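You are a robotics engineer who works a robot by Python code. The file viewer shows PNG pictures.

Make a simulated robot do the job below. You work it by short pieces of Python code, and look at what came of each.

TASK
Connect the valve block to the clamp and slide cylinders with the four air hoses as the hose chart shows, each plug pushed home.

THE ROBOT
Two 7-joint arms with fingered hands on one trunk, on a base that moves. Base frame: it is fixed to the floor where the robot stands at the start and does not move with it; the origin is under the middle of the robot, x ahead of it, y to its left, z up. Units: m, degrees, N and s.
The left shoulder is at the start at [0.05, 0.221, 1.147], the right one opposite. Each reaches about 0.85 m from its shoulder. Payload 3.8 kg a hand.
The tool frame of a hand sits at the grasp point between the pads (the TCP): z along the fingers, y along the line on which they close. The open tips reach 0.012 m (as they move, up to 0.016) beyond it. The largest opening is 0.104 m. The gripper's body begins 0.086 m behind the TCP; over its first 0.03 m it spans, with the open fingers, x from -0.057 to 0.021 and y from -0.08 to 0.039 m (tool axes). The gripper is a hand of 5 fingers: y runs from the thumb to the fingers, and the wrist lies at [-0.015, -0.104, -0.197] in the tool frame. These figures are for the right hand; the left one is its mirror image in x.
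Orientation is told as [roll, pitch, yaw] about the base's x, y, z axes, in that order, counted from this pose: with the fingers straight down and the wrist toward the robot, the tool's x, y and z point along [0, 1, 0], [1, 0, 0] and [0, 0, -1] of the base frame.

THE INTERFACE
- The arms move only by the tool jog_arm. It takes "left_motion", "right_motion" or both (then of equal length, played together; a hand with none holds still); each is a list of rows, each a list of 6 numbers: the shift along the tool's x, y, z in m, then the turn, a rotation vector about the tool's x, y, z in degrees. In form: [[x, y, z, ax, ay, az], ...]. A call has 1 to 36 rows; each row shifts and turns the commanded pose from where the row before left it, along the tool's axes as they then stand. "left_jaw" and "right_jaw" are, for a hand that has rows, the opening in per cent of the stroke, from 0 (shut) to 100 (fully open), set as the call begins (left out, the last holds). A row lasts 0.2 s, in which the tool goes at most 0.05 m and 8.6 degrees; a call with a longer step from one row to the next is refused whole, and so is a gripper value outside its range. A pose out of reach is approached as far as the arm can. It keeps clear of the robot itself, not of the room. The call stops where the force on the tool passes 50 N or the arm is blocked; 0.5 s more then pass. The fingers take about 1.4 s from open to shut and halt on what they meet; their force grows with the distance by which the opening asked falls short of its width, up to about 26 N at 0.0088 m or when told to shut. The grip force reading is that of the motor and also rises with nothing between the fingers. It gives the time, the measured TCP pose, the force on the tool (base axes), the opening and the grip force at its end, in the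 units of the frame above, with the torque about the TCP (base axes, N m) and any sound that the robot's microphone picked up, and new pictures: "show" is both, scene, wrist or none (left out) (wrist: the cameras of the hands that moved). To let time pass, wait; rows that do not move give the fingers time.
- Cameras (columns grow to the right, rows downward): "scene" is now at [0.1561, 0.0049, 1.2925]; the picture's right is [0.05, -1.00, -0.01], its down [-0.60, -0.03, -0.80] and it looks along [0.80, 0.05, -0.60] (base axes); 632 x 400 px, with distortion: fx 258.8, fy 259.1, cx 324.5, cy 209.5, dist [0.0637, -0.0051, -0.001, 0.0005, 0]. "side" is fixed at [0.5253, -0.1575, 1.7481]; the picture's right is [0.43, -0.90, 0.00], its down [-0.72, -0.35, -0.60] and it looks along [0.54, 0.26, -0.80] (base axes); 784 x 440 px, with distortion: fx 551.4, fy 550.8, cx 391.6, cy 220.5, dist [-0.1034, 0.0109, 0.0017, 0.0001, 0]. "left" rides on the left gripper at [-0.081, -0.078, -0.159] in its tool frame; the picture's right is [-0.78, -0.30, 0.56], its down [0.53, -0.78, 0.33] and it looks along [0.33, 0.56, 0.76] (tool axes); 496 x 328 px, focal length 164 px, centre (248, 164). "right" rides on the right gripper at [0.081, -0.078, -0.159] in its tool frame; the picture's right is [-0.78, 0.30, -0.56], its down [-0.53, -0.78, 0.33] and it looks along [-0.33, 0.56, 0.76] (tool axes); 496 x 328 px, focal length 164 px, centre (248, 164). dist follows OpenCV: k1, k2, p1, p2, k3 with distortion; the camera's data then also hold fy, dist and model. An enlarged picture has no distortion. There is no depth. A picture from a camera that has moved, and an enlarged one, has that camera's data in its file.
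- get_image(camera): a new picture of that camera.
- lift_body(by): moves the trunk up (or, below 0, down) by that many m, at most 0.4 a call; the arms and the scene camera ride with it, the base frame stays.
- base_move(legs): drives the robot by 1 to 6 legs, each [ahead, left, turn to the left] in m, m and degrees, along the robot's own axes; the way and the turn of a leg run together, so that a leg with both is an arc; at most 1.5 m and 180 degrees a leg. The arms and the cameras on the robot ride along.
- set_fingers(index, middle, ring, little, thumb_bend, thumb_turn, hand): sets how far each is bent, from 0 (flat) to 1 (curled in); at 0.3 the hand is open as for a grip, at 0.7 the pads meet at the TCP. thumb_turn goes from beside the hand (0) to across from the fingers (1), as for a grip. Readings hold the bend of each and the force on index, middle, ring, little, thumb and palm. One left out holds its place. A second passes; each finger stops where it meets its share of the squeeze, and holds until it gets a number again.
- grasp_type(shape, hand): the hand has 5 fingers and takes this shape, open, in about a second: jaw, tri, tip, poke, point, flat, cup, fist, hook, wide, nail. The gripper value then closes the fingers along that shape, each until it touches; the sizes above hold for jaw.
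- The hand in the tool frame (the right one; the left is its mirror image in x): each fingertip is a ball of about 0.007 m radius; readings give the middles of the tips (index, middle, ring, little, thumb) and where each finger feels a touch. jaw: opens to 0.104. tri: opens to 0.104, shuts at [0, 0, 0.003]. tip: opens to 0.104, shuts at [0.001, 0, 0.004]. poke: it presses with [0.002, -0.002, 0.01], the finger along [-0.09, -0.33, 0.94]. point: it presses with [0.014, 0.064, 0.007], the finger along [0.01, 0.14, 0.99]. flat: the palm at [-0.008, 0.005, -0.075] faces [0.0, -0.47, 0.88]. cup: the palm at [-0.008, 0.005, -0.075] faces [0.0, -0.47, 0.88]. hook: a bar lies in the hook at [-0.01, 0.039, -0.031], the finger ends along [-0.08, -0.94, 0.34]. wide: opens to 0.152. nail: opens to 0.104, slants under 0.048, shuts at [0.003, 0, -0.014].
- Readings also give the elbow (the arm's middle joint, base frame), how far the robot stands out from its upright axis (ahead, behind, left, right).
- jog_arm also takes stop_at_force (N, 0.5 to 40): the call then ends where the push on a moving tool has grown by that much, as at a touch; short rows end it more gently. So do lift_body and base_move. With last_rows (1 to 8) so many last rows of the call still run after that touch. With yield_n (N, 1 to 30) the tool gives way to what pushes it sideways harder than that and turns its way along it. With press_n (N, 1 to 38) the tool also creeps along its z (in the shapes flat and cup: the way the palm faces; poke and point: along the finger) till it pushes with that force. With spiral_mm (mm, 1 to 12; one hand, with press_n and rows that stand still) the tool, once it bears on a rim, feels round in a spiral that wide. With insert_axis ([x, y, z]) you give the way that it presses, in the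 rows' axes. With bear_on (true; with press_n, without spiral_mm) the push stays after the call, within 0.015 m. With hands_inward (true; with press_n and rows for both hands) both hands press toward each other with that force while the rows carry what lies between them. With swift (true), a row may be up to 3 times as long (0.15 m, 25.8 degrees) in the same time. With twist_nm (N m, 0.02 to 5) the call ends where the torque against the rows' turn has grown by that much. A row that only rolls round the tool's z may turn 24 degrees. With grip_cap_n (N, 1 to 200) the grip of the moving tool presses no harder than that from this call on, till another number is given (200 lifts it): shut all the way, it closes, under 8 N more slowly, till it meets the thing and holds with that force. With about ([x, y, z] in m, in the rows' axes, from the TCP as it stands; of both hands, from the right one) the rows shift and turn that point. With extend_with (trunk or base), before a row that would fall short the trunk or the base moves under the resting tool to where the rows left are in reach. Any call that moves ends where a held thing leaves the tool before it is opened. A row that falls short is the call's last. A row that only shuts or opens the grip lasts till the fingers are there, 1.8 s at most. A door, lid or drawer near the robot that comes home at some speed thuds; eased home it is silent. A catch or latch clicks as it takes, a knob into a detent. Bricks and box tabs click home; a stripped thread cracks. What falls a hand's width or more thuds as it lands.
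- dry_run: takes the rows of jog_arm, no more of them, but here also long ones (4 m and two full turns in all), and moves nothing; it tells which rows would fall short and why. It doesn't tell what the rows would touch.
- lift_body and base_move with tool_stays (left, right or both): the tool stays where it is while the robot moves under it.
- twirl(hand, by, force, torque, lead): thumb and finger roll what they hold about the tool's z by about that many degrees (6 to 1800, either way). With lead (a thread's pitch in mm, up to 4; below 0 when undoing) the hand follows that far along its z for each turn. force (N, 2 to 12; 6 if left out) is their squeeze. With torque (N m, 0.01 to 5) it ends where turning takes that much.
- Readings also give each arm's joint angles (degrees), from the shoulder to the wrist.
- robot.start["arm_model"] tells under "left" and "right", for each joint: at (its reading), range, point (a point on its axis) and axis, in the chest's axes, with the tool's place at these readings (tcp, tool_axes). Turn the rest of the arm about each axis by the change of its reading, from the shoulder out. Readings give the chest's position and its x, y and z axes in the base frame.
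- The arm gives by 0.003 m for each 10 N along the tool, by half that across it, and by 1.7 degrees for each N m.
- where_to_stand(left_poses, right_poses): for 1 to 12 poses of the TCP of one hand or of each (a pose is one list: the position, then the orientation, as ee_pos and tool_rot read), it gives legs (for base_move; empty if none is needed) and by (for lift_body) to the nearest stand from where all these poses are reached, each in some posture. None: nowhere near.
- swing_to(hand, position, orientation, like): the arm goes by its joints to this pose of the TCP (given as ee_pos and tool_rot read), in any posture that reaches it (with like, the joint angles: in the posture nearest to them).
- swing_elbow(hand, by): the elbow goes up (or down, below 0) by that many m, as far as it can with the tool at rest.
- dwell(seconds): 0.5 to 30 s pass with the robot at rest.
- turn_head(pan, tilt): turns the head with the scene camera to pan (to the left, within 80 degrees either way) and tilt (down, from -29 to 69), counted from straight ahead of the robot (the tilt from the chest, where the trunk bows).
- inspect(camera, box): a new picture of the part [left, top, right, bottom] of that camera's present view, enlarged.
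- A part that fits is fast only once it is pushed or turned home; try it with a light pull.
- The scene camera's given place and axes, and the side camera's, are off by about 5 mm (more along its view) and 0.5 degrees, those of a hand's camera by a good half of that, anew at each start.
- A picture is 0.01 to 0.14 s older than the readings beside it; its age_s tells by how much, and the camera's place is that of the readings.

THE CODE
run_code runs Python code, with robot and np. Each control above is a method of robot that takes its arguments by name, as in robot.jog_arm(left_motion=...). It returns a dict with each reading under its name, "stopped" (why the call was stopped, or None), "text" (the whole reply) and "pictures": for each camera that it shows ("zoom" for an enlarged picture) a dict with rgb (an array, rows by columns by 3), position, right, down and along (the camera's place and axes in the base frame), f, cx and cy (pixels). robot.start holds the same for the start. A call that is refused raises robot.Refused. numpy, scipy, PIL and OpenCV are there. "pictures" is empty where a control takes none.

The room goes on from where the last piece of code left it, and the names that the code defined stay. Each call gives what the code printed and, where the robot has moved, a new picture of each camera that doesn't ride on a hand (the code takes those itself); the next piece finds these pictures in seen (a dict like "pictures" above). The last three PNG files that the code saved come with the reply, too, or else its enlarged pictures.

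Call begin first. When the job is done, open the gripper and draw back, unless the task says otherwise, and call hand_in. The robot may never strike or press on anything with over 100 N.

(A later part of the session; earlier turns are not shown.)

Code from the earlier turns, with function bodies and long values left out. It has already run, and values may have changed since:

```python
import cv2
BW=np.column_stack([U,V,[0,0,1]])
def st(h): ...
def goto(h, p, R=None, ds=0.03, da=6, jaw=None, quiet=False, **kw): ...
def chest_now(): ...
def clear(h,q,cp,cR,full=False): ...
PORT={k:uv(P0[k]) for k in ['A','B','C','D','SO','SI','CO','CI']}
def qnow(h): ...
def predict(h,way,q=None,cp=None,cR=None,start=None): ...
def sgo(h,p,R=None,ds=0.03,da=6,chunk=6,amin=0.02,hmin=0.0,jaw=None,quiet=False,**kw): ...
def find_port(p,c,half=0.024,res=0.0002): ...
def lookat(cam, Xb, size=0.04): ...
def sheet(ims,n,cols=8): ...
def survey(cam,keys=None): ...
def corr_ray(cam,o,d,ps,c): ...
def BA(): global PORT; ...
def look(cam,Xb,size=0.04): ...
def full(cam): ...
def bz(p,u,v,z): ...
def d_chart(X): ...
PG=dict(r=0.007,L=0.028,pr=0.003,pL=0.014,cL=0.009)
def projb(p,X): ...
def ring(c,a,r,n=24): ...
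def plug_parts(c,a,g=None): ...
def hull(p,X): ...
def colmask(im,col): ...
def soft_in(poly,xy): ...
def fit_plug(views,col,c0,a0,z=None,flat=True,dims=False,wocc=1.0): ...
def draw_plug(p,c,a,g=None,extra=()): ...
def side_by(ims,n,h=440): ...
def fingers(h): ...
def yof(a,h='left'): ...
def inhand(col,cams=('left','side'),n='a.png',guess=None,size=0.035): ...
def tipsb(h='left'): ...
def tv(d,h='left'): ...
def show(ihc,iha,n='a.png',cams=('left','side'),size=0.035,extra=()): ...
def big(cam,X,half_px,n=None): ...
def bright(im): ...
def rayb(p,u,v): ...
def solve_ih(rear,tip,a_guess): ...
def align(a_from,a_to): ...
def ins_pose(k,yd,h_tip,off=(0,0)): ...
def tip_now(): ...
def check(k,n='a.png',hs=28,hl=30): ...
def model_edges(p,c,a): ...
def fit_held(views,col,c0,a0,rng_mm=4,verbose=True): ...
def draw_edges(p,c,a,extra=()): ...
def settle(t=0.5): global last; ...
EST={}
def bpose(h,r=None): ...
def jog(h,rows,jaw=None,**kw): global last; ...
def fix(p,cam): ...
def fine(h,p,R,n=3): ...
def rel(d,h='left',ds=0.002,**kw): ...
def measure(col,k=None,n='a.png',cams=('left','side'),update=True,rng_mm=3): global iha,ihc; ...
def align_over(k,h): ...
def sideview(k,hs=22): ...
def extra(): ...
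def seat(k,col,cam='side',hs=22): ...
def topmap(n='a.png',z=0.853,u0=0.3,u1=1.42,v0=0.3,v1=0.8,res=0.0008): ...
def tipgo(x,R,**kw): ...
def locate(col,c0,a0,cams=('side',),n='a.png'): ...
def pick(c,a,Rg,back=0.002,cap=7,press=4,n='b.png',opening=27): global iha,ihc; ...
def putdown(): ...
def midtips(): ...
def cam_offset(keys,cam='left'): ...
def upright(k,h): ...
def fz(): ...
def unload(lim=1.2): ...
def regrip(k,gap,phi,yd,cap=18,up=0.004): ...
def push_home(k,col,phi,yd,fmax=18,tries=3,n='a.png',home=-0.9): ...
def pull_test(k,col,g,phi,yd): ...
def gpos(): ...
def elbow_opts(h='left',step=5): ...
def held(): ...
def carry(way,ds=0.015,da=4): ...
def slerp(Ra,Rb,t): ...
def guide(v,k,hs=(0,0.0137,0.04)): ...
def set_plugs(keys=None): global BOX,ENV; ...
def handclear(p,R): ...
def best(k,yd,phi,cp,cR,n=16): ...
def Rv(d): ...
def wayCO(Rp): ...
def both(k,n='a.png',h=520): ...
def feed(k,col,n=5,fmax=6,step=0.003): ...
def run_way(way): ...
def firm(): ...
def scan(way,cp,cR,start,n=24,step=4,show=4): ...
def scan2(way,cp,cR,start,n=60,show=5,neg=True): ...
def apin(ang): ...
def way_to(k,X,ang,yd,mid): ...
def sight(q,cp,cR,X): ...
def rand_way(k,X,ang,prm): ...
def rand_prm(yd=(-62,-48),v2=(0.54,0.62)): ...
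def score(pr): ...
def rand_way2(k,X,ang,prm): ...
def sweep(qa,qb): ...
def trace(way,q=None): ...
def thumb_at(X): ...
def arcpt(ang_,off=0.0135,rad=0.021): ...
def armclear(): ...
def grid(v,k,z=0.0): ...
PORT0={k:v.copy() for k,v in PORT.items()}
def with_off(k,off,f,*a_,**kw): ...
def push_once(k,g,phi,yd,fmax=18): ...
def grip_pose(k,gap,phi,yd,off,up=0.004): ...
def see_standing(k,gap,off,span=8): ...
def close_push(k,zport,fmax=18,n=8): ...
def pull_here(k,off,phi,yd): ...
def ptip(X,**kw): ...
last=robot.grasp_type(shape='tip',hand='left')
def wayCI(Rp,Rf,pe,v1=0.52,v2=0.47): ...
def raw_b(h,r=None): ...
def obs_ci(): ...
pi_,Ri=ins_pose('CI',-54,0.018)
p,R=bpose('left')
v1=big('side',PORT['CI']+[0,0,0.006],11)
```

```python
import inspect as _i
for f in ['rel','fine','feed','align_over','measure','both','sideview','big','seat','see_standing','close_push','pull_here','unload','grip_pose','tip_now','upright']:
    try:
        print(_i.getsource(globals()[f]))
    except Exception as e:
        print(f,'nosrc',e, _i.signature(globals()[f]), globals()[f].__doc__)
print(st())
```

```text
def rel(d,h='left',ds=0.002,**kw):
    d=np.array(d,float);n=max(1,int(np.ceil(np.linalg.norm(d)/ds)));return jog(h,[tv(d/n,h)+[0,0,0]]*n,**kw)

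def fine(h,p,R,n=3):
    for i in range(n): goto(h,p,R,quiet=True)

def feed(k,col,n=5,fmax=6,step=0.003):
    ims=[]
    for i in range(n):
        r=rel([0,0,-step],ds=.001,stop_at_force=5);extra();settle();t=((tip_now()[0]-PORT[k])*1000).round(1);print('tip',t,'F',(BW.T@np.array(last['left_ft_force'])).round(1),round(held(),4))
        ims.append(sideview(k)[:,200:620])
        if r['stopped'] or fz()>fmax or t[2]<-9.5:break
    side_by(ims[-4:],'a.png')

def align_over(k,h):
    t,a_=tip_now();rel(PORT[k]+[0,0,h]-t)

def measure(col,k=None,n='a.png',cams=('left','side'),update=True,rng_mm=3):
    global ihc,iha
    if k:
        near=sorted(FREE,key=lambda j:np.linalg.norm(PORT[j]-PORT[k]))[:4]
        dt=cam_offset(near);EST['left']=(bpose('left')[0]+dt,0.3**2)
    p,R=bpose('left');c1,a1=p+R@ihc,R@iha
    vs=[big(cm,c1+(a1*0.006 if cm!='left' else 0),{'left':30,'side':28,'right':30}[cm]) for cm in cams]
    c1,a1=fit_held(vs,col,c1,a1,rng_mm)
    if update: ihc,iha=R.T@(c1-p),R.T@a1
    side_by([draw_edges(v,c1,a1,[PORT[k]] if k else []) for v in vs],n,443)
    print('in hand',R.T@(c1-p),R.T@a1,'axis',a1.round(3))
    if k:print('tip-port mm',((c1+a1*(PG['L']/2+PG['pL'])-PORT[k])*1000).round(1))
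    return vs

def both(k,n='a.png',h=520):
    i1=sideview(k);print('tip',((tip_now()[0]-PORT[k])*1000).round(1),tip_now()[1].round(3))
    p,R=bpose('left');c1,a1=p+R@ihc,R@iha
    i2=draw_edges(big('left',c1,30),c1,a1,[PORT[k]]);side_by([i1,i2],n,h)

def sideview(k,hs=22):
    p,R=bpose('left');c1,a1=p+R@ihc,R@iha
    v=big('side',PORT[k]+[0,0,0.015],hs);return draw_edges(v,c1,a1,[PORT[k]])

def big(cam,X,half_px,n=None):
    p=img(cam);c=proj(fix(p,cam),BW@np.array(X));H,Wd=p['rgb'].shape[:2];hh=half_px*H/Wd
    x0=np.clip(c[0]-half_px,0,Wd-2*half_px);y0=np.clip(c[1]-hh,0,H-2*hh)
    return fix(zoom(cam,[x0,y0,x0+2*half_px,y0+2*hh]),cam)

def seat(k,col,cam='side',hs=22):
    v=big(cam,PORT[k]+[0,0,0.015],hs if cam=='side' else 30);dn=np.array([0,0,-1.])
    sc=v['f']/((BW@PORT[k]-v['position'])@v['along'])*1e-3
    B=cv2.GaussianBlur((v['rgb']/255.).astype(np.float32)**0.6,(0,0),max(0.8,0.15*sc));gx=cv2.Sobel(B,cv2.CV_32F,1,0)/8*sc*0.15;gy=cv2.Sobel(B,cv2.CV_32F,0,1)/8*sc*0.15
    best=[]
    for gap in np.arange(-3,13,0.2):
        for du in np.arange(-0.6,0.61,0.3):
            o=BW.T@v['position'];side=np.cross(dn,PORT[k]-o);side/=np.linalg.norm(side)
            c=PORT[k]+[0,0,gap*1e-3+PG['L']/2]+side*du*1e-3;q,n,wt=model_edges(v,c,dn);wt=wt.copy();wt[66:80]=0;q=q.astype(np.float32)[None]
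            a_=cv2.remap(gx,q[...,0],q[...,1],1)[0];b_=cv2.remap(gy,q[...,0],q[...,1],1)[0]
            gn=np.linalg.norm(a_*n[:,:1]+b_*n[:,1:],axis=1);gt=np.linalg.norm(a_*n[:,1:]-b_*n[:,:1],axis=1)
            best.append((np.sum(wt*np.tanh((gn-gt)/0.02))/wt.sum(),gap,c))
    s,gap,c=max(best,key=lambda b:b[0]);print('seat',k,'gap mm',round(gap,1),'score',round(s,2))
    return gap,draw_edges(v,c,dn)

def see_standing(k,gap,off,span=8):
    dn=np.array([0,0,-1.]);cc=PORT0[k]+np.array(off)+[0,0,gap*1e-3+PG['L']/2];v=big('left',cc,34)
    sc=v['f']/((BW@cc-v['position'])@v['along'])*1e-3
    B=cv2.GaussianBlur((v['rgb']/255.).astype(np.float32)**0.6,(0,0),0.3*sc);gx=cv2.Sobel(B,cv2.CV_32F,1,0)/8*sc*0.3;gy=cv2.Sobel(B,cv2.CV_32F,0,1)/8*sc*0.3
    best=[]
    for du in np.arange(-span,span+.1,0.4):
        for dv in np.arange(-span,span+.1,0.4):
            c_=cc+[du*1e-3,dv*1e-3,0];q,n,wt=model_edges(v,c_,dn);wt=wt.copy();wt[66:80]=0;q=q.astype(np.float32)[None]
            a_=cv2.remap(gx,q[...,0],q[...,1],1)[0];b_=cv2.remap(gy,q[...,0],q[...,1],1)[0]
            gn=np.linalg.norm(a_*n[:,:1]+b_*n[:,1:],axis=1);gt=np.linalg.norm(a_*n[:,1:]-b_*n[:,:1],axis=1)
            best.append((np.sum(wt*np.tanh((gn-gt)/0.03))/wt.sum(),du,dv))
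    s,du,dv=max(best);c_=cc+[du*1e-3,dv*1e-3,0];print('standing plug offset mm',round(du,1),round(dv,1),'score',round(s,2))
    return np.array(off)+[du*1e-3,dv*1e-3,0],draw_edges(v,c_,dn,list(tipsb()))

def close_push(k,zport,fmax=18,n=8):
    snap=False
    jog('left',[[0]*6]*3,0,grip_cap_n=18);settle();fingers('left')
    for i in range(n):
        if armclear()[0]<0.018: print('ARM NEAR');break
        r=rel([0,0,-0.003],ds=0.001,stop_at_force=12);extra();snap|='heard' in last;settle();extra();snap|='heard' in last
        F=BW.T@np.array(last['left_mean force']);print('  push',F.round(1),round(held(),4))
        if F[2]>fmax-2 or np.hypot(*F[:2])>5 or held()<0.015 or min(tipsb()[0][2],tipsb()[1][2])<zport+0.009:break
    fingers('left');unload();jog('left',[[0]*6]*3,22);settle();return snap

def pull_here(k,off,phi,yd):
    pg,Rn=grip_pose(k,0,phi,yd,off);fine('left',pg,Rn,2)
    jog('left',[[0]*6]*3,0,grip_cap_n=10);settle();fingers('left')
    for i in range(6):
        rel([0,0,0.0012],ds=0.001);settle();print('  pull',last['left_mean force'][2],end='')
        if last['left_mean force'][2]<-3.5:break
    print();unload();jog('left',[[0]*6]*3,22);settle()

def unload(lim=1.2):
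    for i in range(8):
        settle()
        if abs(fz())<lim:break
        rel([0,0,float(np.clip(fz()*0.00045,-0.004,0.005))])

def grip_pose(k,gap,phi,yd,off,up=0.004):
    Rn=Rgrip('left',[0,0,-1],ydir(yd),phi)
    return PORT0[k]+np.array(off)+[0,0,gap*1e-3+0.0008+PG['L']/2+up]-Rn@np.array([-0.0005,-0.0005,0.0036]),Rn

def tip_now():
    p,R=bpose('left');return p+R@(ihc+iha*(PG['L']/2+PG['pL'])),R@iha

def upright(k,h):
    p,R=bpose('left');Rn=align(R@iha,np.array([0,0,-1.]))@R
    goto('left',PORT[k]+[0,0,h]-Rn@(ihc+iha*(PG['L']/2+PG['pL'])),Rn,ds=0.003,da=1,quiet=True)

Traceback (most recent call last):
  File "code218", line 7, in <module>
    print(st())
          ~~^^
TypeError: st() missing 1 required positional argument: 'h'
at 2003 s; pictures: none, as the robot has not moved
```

```python
st('left');print(armclear())
vs=measure('r','CI',n='a.png',update=False)
v=big('side',PORT['CI']+[0,0,0.006],11);side_by([bright(v['rgb']) if False else v['rgb']],'b.png',560)
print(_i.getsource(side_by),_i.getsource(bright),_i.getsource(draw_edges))
```

```text
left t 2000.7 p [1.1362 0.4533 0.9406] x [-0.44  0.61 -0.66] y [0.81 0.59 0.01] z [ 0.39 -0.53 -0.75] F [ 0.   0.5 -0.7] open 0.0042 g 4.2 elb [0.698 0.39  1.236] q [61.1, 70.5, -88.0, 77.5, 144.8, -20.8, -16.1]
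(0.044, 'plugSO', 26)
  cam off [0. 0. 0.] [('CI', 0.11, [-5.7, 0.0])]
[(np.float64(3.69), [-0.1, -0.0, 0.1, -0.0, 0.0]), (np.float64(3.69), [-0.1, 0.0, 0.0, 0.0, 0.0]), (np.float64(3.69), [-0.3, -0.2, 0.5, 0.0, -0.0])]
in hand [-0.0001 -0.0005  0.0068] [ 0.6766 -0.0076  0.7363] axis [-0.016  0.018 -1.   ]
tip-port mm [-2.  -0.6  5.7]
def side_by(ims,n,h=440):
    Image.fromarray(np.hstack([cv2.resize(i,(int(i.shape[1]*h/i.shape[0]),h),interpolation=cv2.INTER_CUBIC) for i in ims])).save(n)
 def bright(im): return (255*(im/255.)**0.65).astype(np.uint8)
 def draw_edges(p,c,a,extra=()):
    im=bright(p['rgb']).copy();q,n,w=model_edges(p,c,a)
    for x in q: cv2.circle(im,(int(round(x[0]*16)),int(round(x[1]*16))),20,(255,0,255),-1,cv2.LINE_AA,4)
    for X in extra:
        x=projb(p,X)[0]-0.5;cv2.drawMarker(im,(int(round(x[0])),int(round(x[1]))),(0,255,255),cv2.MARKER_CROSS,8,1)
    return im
at 2008 s; pictures: a.png, b.png
```

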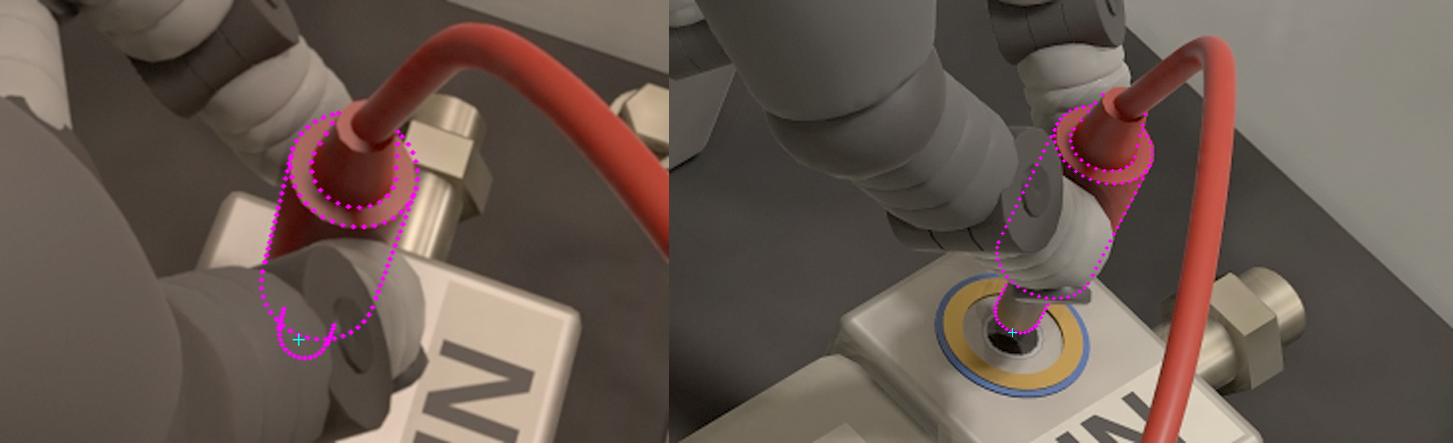

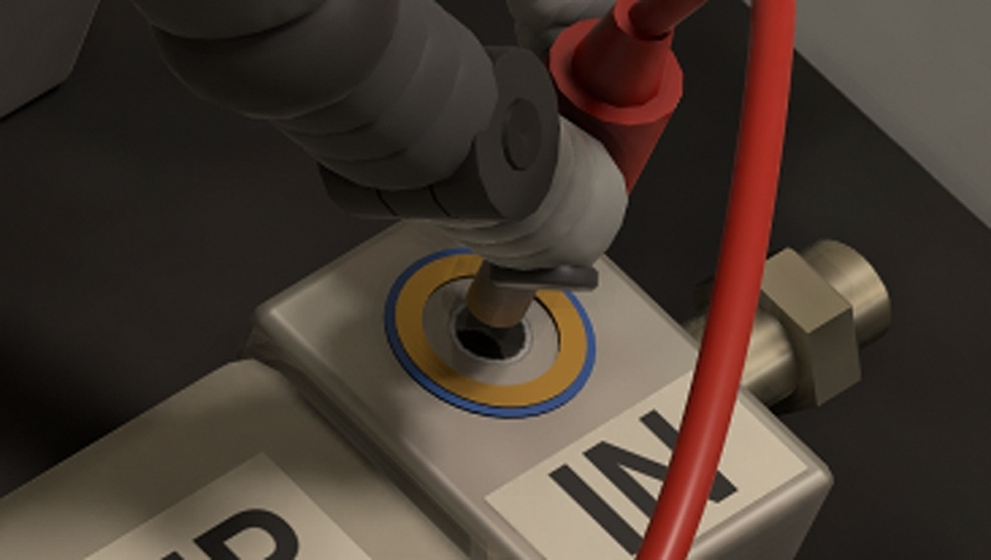

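```python
def sz(k='CI'):
    return cv2.resize(big('side',PORT[k]+[0,0,0.006],11)['rgb'],(991,560),interpolation=cv2.INTER_CUBIC)[130:470,330:700]
rel([0.001,-0.0002,0],ds=0.001);settle();ims=[sz()]
for i in range(3):
    r=rel([0,0,-0.002],ds=.001,stop_at_force=3);extra();settle();print(((tip_now()[0]-PORT['CI'])*1000).round(1),(BW.T@np.array(last['left_mean force'])).round(1),r['stopped'],held());ims.append(sz())
    if r['stopped'] or fz()>2.5:break
side_by([bright(i) for i in ims],'a.png',400)
```

```text
[-1.1 -0.6  3.6] [-0.1  0.1 -0. ] None 0.02235978532991764
[-1.  -0.5  1.6] [-0.   0.4 -0.6] None 0.02235978532991764
[-0.9 -0.6 -0.6] [-0.5 -0.1  0.2] None 0.02235978532991764
at 2016 s; pictures: scene, side, a.png
```

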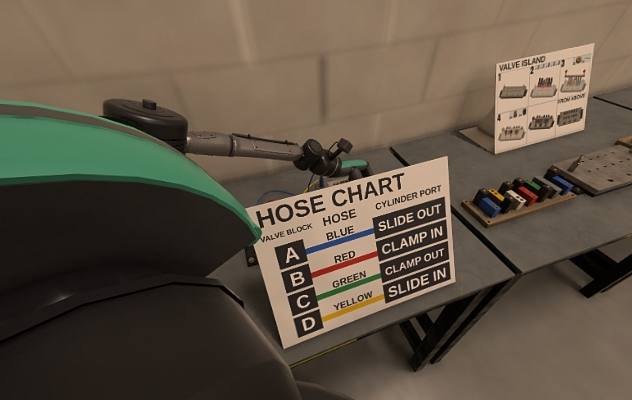

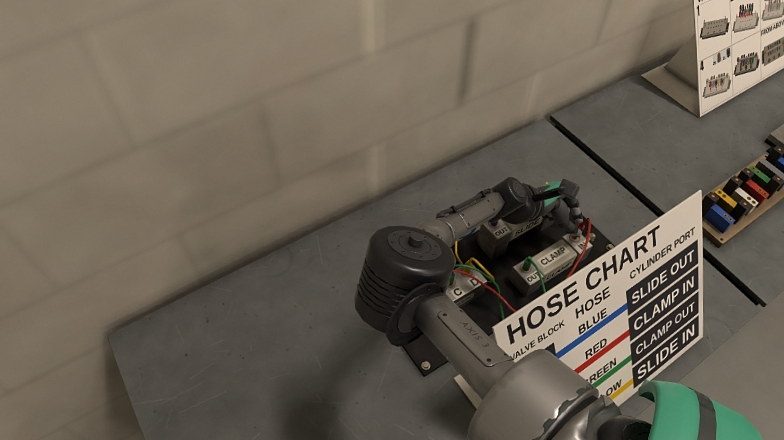

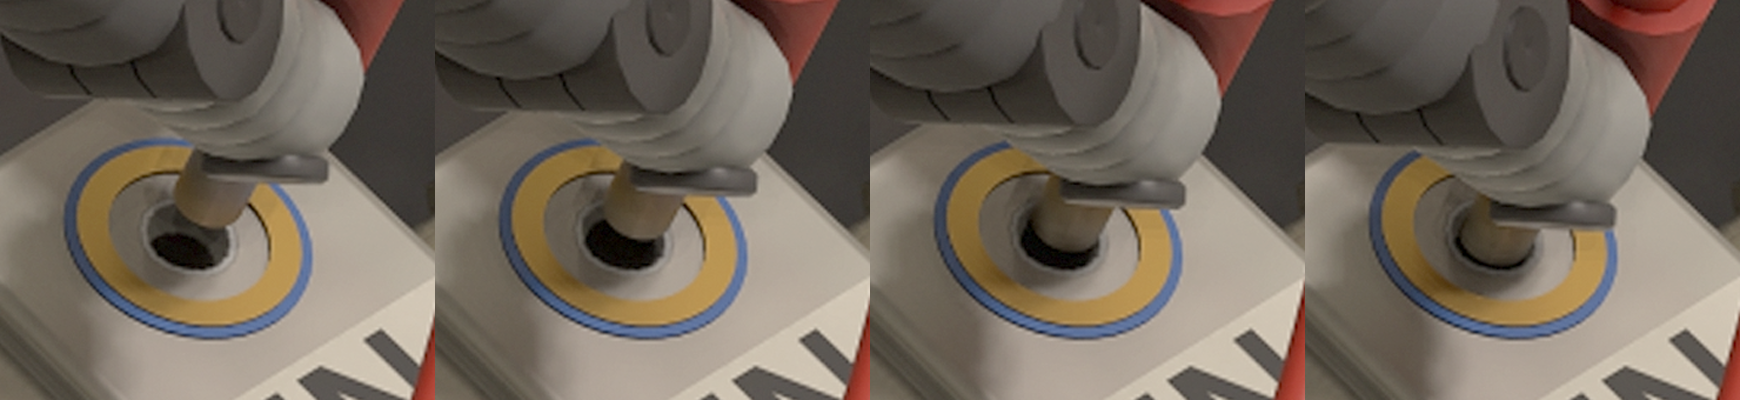

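```python
ims=[]
for i in range(3):
    r=rel([0,0,-0.002],ds=.001,stop_at_force=4);extra();settle();print(((tip_now()[0]-PORT['CI'])*1000).round(1),(BW.T@np.array(last['left_mean force'])).round(1),r['stopped'],held(),handclear(*bpose('left')));ims.append(sz())
    if r['stopped'] or fz()>4:break
fingers('left')
side_by([bright(i) for i in ims],'a.png',400)
```

```text
[-0.9 -0.9 -2.4] [-0.3  0.3  1.8] None 0.022539742678211745 (0.002, 'slide', 7)
[-0.8 -0.7 -3.7] [ 0.  -0.1  2.6] None 0.022395088747312435 (0.0, 'slide', 7)
[-0.6 -0.6 -5.2] [-0.1 -0.1  4.7] None 0.022395088747312435 (-0.001, 'slide', 7)
left open 0.0042 grip 10.5 tips [-0.0012, 0.0137, 0.0051] [-0.0007, -0.0086, 0.0031] ff [11.4, 0.0, 0.0, 0.0, 11.7, 0.0] F [-1.1 -0.2  4.5]
at 2023 s; pictures: scene, side, a.png
```

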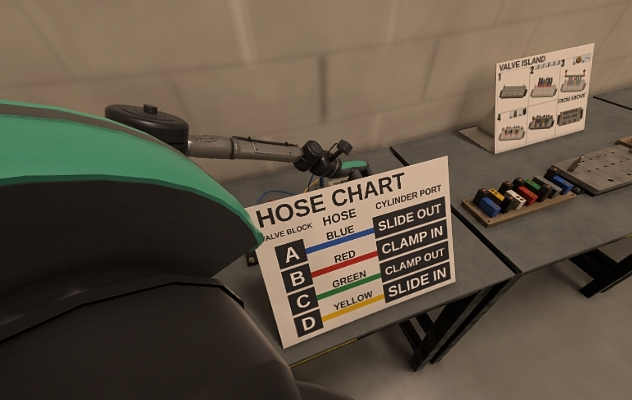

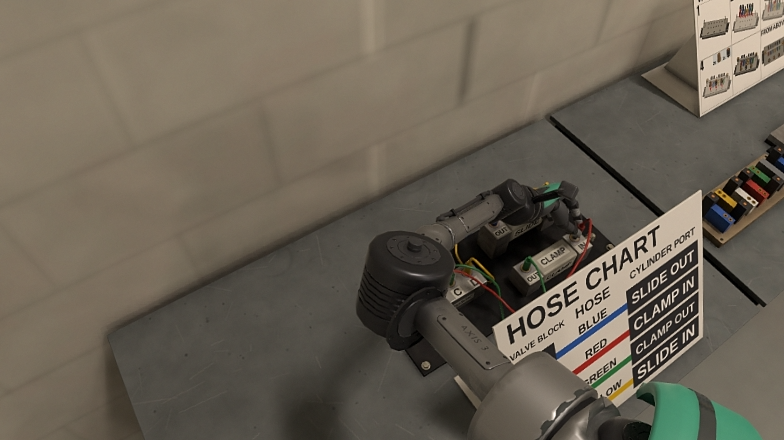

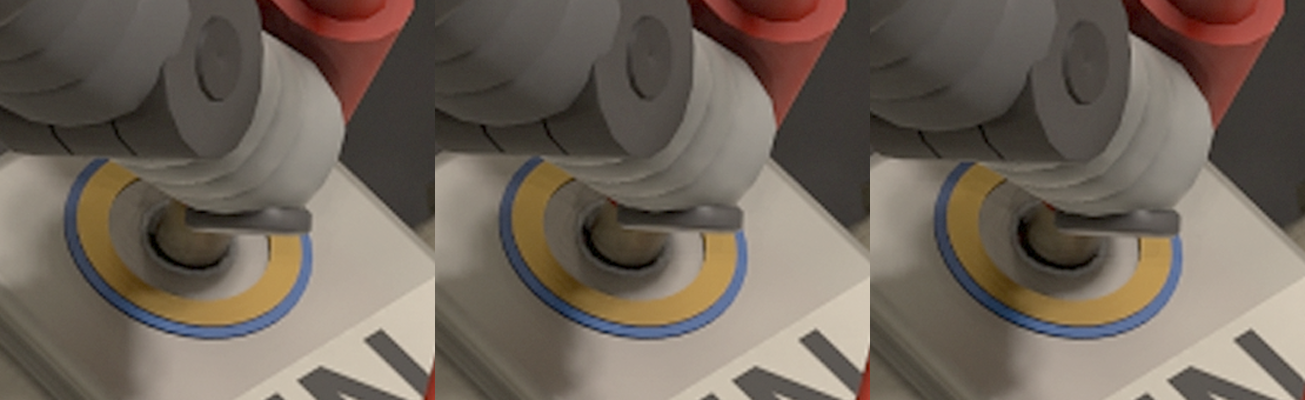

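```python
settle();print(last['text']);print(PG)
vs=measure('r','CI',n='a.png',update=False,rng_mm=4)
```

```text
time: 2025.1
left_ee_pos: [1.2084, -0.2036, 0.9317]
left_tool_rot: [-41.3, -0.5, 4.8]
left_ft_force: [-0.8, 0.1, 5.0]
left_mean force: [0.08, 0.09, 4.61]
left_moment: [-0.02, 0.0, 0.02]
left_opening: 0.0039
left_grasp_force: 10.2
left_shape: tip
left_bend: [0.64, 1.0, 1.0, 1.0, 0.69, 1.0]
left_finger forces: [10.5, 0.0, 0.0, 0.0, 11.0, 0.1]
left_fingertips: [[-0.0012, 0.0137, 0.0051], [0.0075, -0.0014, -0.0572], [0.025, -0.0041, -0.065], [0.0362, -0.0047, -0.0693], [0.0001, -0.0097, 0.0028]]
left_touch: [[-0.0011, 0.0075, 0.0053], -, -, -, [-0.0013, -0.0045, 0.0034]]
left_joint angles: [56.4, 69.0, -82.9, 75.7, 143.6, -21.2, -16.7]
left_elbow: [0.8032, -0.031, 1.224]
right_ee_pos: [0.9983, -0.8566, 1.1194]
right_tool_rot: [0.0, -15.0, 89.0]
right_ft_force: [0.7, 0.4, -0.3]
right_mean force: [0.24, 0.02, 0.34]
right_moment: [-0.03, 0.02, 0.0]
right_opening: 0.0977
right_grasp_force: 0.0
right_shape: tip
right_bend: [0.31, 0.93, 0.95, 0.96, 0.3, 0.97]
right_finger forces: [0.0, 0.0, 0.1, 0.0, 0.2, 0.0]
right_fingertips: [[0.0002, 0.0585, 0.0016], [-0.0087, -0.0037, -0.0471], [-0.0248, -0.0072, -0.0549], [-0.0362, -0.009, -0.0626], [-0.0004, -0.0595, 0.0021]]
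right_joint angles: [34.7, 63.3, -17.2, 89.2, 119.4, -99.0, -74.7]
right_elbow: [0.6942, -0.9906, 1.1986]
trunk travel left (down, up): [-0.367, 0.09]
robot x, y, heading: [0.6264, -0.4975, -6.1]
stands out: [0.581, 0.358, 0.537, 0.545]
chest position: [0.6041, -0.4998, 1.2974]
chest axes: [[0.9944, -0.1034, -0.0217], [0.1034, 0.9946, 0.0003], [0.0216, -0.0025, 0.9998]]
head pan, tilt: [44.9, 44.9]
stops so far: 1
{'r': 0.0065, 'L': 0.0263, 'pr': 0.003, 'pL': 0.0137, 'cL': 0.009}
  cam off [0. 0. 0.] [('CI', 0.14, [6.5, -2.1])]
[(np.float64(3.79), [2.1, -0.2, 0.1, -0.2, -1.4]), (np.float64(3.79), [2.0, -0.2, 0.3, -0.2, -1.4]), (np.float64(3.79), [2.2, -0.2, 0.1, -0.3, -1.1])]
in hand [-0.0011  0.0012  0.0077] [ 0.6992 -0.0679  0.7117] axis [-0.081  0.01  -0.997]
tip-port mm [-0.4 -1.  -5. ]
at 2026 s; pictures: scene, side, a.png
```

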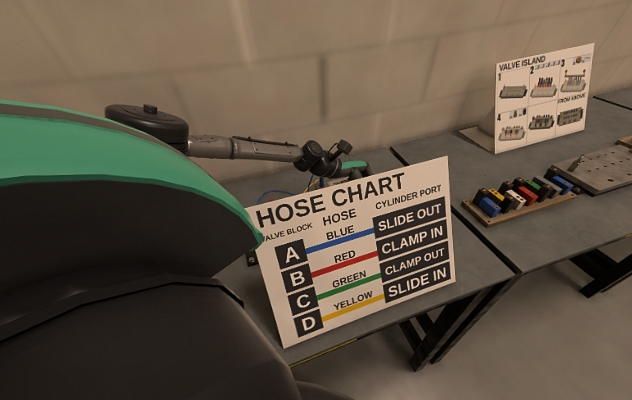

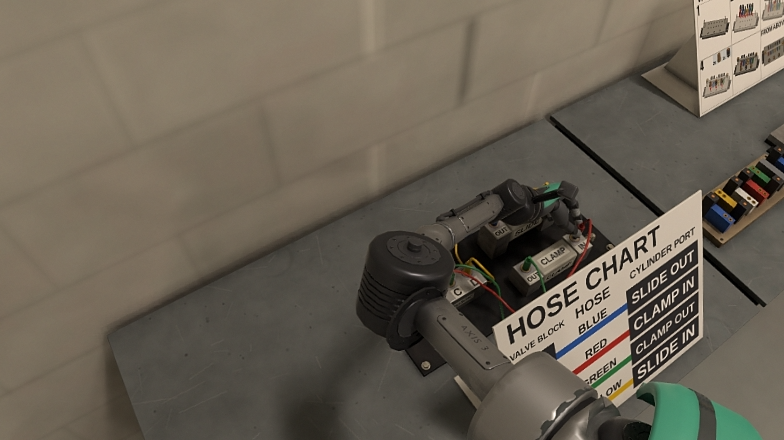

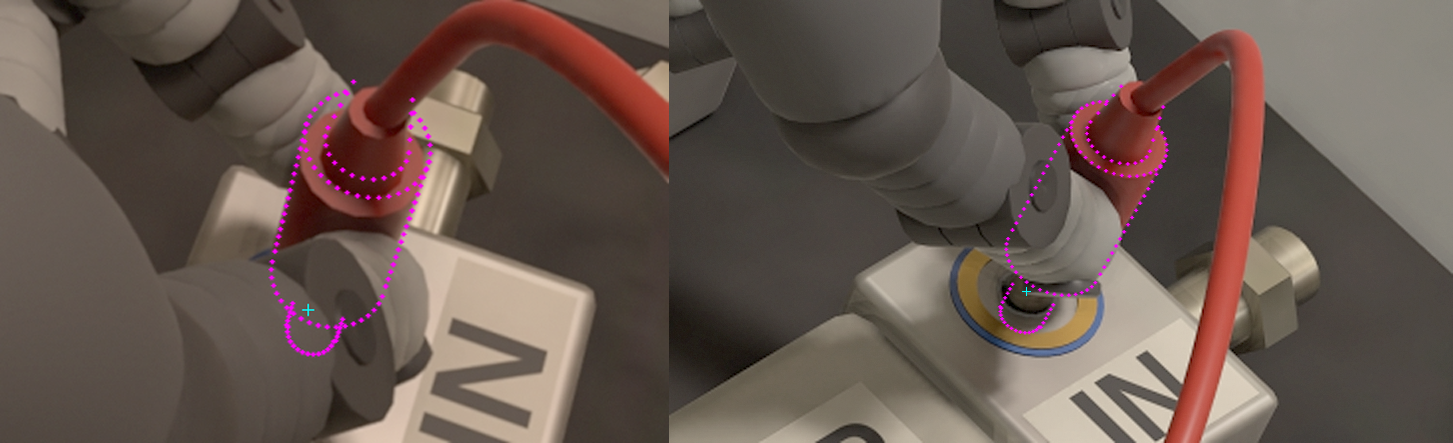

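```python
def sz2(k='CI'):
    return cv2.resize(big('side',PORT[k]+[0,0,0.016],16)['rgb'],(991,560),interpolation=cv2.INTER_CUBIC)[40:520,330:720]
ims=[sz2()]
for i in range(3):
    r=rel([0,0,-0.0015],ds=.001,stop_at_force=4);extra();settle();print(((tip_now()[0]-PORT['CI'])*1000).round(1),(BW.T@np.array(last['left_mean force'])).round(1),last['left_moment'],r['stopped'],round(held(),4),last['left_finger forces']);ims.append(sz2())
    if r['stopped'] or fz()>6.5:break
side_by([bright(i) for i in ims],'a.png',480)
```

```text
[-0.7 -0.7 -6.7] [-0.3  0.6  3.7] [0.0, 0.04, 0.0] None 0.0219 [10.7, 0.1, 0.1, 0.0, 10.9, 0.0]
[-0.7 -0.8 -7.9] [-0.4 -0.   5.7] [-0.02, -0.04, 0.0] None 0.0219 [10.7, 0.0, 0.1, 0.0, 11.2, 0.1]
[-0.8 -1.1 -9. ] [-0.5  0.3  6.6] [0.01, -0.02, -0.01] None 0.0219 [11.1, 0.0, 0.1, 0.1, 11.5, 0.0]
at 2032 s; pictures: scene, side, a.png
```

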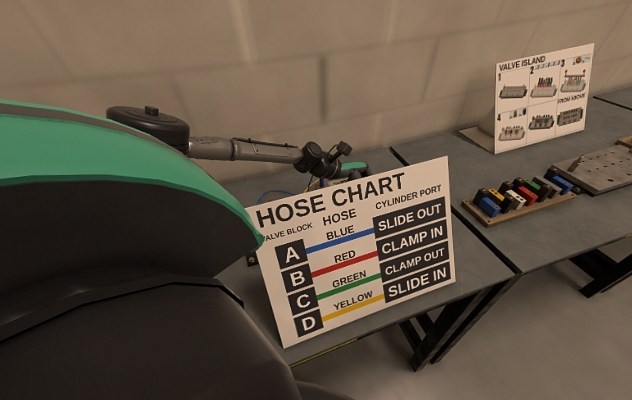

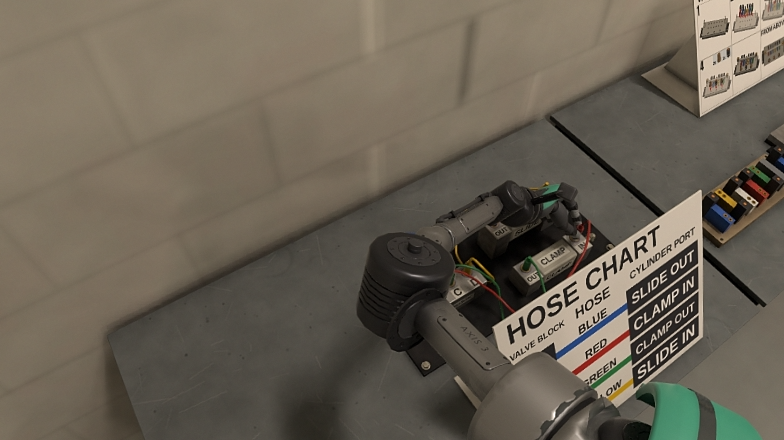

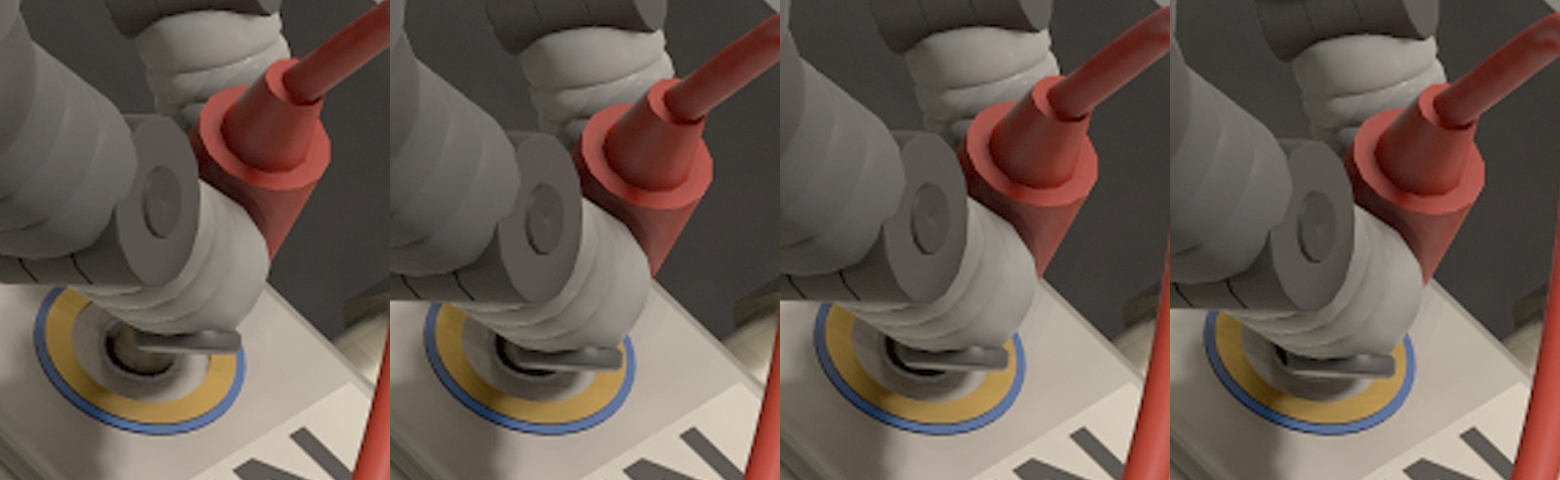

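```python
r=rel([0,0,-0.0015],ds=.001,stop_at_force=4);extra();settle();print(((tip_now()[0]-PORT['CI'])*1000).round(1),(BW.T@np.array(last['left_mean force'])).round(1),last['left_moment'],r['stopped'],round(held(),4));ims=[sz2()]
unload();ims.append(sz2())
jog('left',[[0]*6]*3,22);settle();fingers('left');ims.append(sz2())
gap,im=seat('CI','r')
side_by([bright(i) for i in ims]+[im[:,200:620]],'a.png',480)
```

```text
[ -0.7  -1.3 -10.1] [-0.6  0.6  8.4] [-0.03, 0.0, -0.02] None 0.0215
left open 0.0245 grip 0.0 tips [-0.0001, 0.0195, 0.0037] [0.0004, -0.0207, 0.003] ff [0.0, 0.0, 0.0, 1.0, 0.0, 0.1] F [ 0.7 -1.4  0.7]
seat CI gap mm 8.2 score 0.22
at 2042 s; pictures: scene, side, a.png
```

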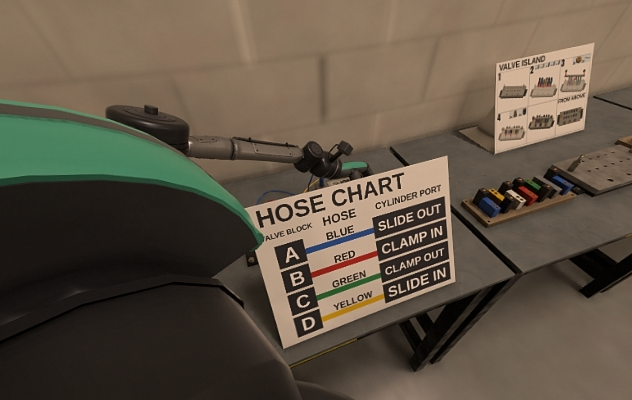

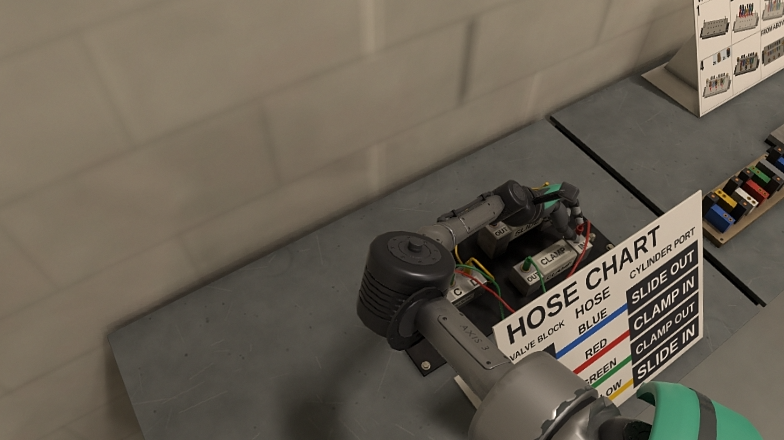

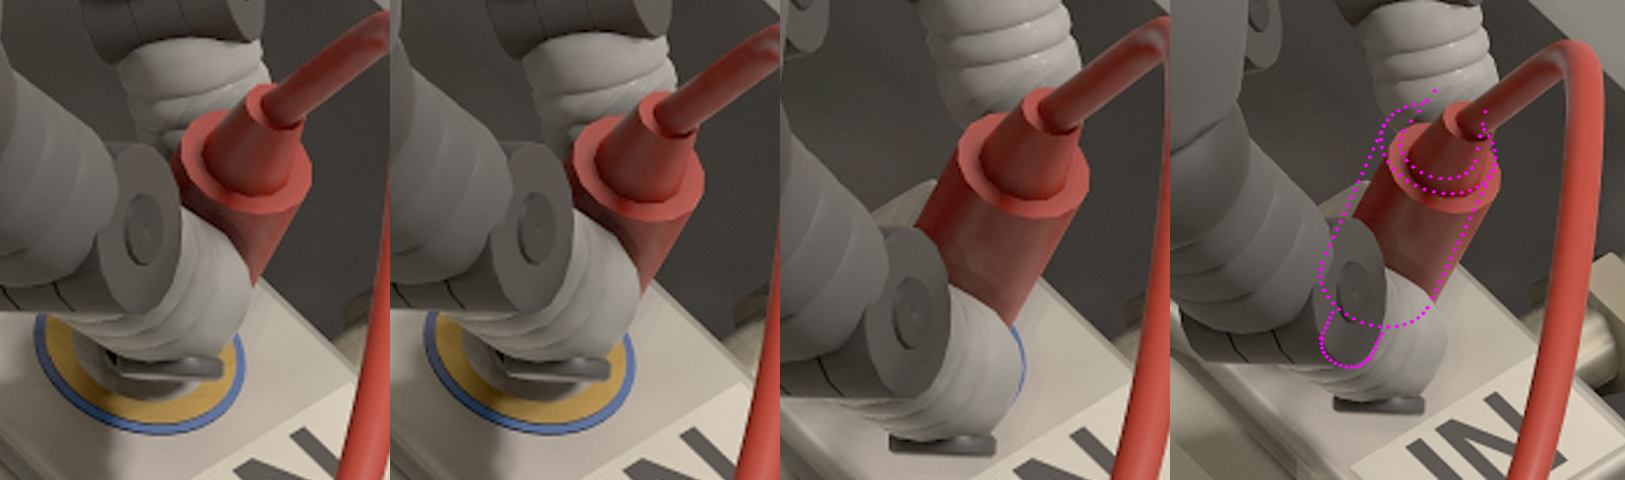

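```python
rel([0,0,0.004]);
off=np.array([0.0,-0.001,0.0]);gap=6.5
pg,Rn=grip_pose('CI',gap,66,-55,off);print(handclear(pg,Rn))
goto('left',pg,Rn,ds=0.003,da=1.5,quiet=True);fine('left',pg,Rn,2);settle();st('left');print(armclear());fingers('left')
o2,im=see_standing('CI',gap,off,6)
g2,im2=seat('CI','r')
side_by([im,im2],'a.png',480)
```

```text
(0.016, 'plugSI', 7)
left t 2049.4 p [1.1394 0.4517 0.9307] x [-0.52  0.75 -0.41] y [0.82 0.58 0.  ] z [ 0.24 -0.33 -0.91] F [ 0.5 -0.   0.5] open 0.0245 g 0.2 elb [0.72  0.395 1.264] q [81.5, 68.6, -109.7, 84.5, 93.1, -17.8, 31.2]
(0.069, 'chart', 21)
left open 0.0245 grip 0.2 tips [-0.0001, 0.0195, 0.0037] [0.0004, -0.0207, 0.003] ff [0.1, 0.0, 0.0, 0.0, 0.0, 0.0] F [ 0.5 -0.   0.5]
standing plug offset mm 0.0 -0.8 score 0.48
seat CI gap mm 8.6 score 0.16
at 2051 s; pictures: scene, side, a.png
```

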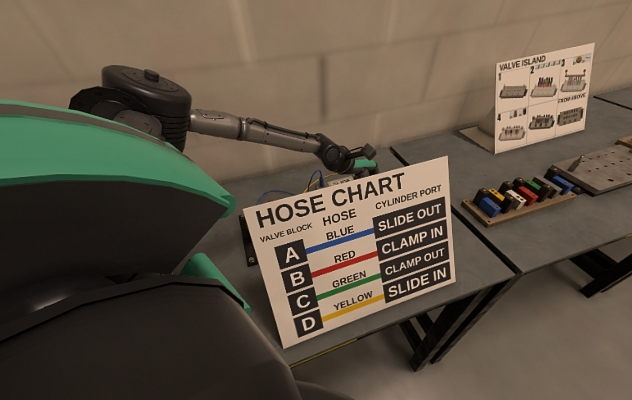

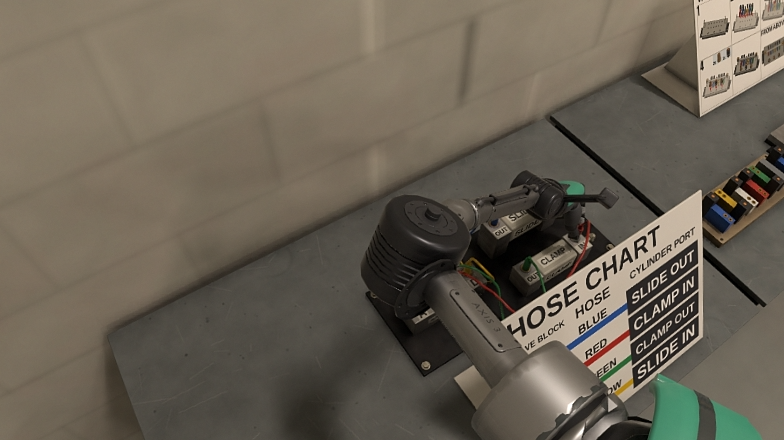

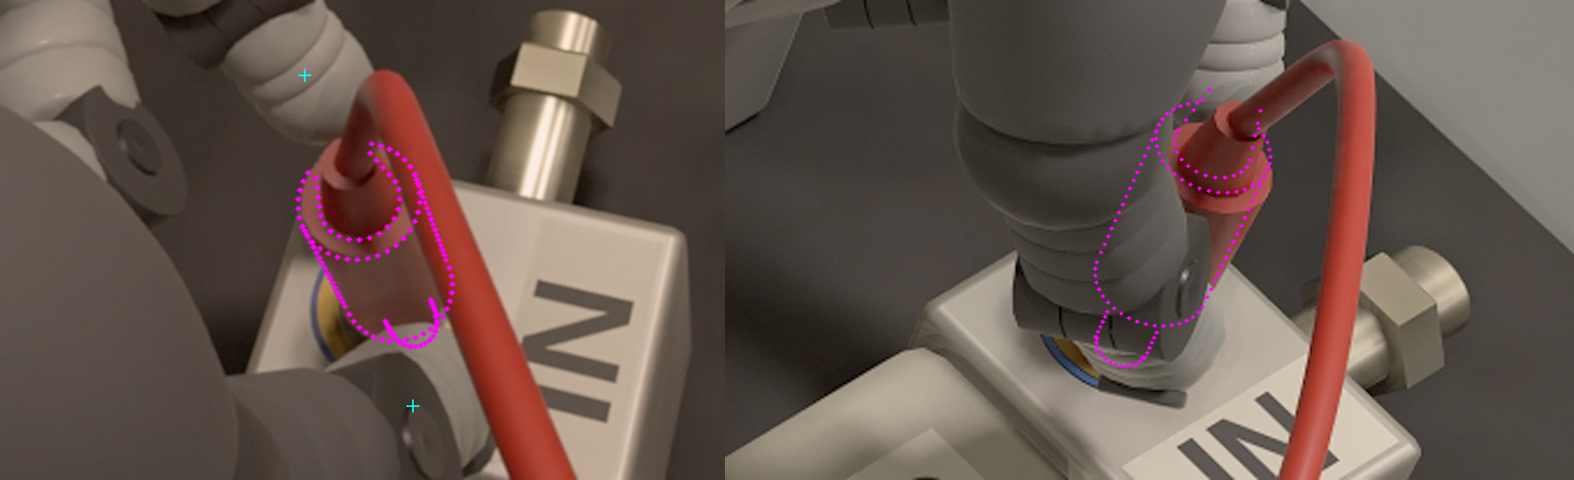

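```python
off=np.array([0.0,-0.0016,0.0]);pg,Rn=grip_pose('CI',gap,66,-55,off);fine('left',pg,Rn,2)
jog('left',[[0]*6]*3,0,grip_cap_n=18);settle();fingers('left');print(held(),(BW.T@np.array(last['left_mean force'])).round(1))
ims=[sz2()]
rel([0,0.0008,0],ds=0.001);settle();print(held(),(BW.T@np.array(last['left_mean force'])).round(1));ims.append(sz2())
snap=close_push('CI',PORT0['CI'][2]);print('snap',snap);ims.append(sz2())
g2,im2=seat('CI','r')
side_by([bright(i) for i in ims]+[im2[:,200:620]],'a.png',480)
```

```text
left open 0.0089 grip 12.3 tips [-0.0015, 0.0115, 0.0046] [-0.0004, -0.0095, 0.0033] ff [10.2, 0.0, 0.0, 0.0, 10.3, 0.0] F [0.1 0.6 0.7]
0.021068934477092096 [-0.9 -0.1  0.4]
0.022360008944542042 [-0.3  0.5  0.6]
left open 0.0093 grip 10.2 tips [-0.001, 0.0119, 0.004] [-0.0008, -0.0113, 0.0027] ff [8.2, 0.1, 0.0, 0.0, 7.9, 0.1] F [0.2 0.5 0.5]
  push [ 0.5 -0.2  3.4] 0.0214
  push [0.4 0.2 7.1] 0.0214
  push [-0.1 -0.6 10.6] 0.0215
  push [-1.  -0.3 12.5] 0.0215
EXTRA {'heard': 'snap'}
  push [-1.2 -1.1 11.3] 0.0231
  push [-1.5 -1.3 15.3] 0.0231
  push [-2.6  0.6 17.5] 0.0226
left open 0.0112 grip 18.1 tips [-0.0025, 0.0108, 0.0027] [-0.002, -0.0118, 0.0024] ff [17.5, 0.0, 0.0, 0.0, 20.1, 0.0] F [-3.4  1.5 17.2]
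snap True
seat CI gap mm 0.2 score 0.16
at 2081 s; pictures: scene, side, a.png
```

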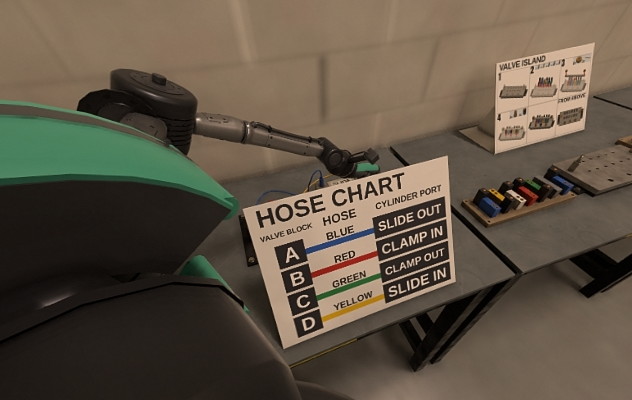

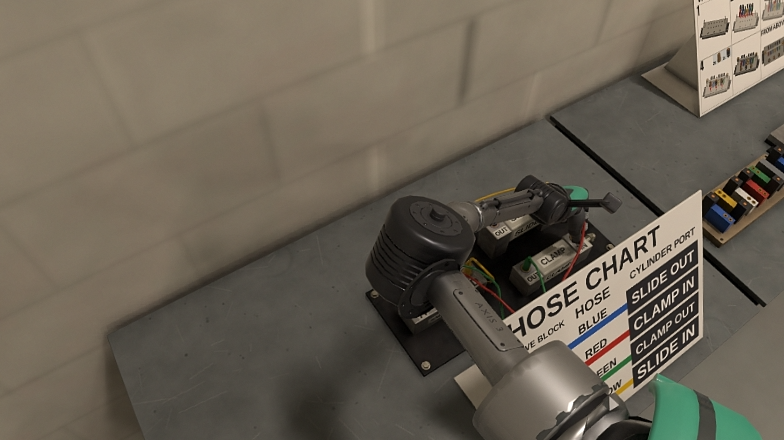

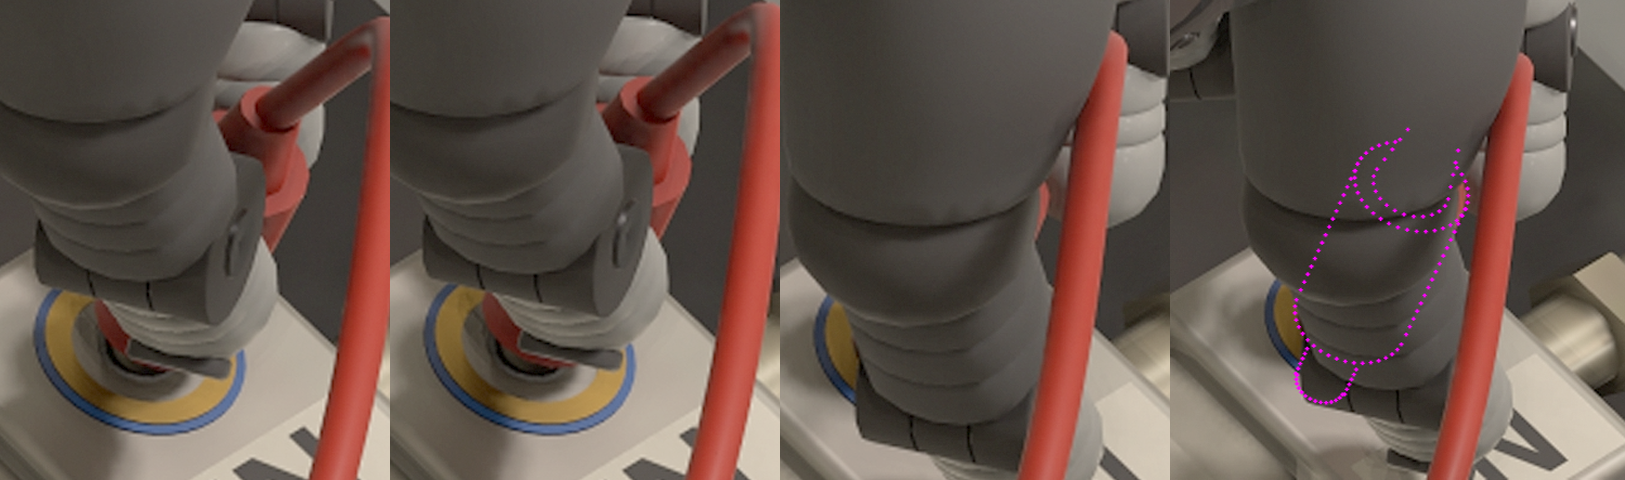

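```python
off=np.array([0.0,-0.0004,0.0]);pg,Rn=grip_pose('CI',0,66,-55,off);fine('left',pg,Rn,2)
o2,im=see_standing('CI',0,off,5)
pull_here('CI',o2,66,-55);fingers('left');print(armclear())
rel([0,0,0.07],ds=0.01,stop_at_force=8);extra();settle();st('left');print(armclear())
g2,im2=seat('CI','r');side_by([im,im2],'a.png',480)
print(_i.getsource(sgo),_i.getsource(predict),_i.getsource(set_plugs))
```

```text
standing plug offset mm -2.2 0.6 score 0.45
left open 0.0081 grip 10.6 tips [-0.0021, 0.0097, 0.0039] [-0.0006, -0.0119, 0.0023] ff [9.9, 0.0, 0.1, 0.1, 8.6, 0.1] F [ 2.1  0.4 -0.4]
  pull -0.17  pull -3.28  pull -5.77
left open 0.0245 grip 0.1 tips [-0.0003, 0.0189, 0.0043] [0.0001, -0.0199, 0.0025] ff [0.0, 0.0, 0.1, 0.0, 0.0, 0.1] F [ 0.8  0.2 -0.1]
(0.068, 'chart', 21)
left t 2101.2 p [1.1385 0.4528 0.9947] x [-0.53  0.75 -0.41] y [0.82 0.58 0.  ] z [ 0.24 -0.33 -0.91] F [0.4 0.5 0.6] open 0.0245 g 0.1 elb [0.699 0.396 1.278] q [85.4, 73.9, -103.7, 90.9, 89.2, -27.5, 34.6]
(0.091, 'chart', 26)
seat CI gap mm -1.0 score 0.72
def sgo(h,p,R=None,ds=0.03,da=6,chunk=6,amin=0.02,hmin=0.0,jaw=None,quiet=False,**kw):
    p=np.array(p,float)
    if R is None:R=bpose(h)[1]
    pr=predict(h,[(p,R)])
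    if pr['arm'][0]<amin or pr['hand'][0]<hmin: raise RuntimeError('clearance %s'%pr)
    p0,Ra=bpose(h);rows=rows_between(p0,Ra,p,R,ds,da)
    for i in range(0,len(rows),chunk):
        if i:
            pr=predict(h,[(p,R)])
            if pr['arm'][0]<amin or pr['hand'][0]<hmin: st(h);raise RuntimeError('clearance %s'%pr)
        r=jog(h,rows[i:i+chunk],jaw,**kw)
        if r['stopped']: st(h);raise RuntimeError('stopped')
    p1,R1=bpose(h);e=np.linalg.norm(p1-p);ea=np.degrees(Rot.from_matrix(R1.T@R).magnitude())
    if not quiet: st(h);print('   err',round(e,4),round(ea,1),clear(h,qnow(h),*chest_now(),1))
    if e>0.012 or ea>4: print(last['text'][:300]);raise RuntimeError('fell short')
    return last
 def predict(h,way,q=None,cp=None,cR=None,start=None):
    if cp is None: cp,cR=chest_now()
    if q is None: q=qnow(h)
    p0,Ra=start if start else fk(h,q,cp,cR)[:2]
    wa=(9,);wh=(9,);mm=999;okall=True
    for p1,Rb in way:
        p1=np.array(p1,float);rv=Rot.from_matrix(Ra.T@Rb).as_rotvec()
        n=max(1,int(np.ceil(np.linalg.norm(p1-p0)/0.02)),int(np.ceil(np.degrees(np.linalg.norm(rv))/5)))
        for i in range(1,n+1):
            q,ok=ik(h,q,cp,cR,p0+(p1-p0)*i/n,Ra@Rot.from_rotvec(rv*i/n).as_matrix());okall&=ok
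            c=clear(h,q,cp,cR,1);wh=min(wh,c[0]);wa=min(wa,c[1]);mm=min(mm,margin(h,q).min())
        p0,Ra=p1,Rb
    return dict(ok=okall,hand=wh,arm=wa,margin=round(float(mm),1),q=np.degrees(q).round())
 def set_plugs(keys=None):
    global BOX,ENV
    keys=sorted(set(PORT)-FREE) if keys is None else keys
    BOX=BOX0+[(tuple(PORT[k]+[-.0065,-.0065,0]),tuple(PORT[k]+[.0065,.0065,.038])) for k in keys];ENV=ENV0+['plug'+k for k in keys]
at 2101 s; pictures: scene, side, a.png
```

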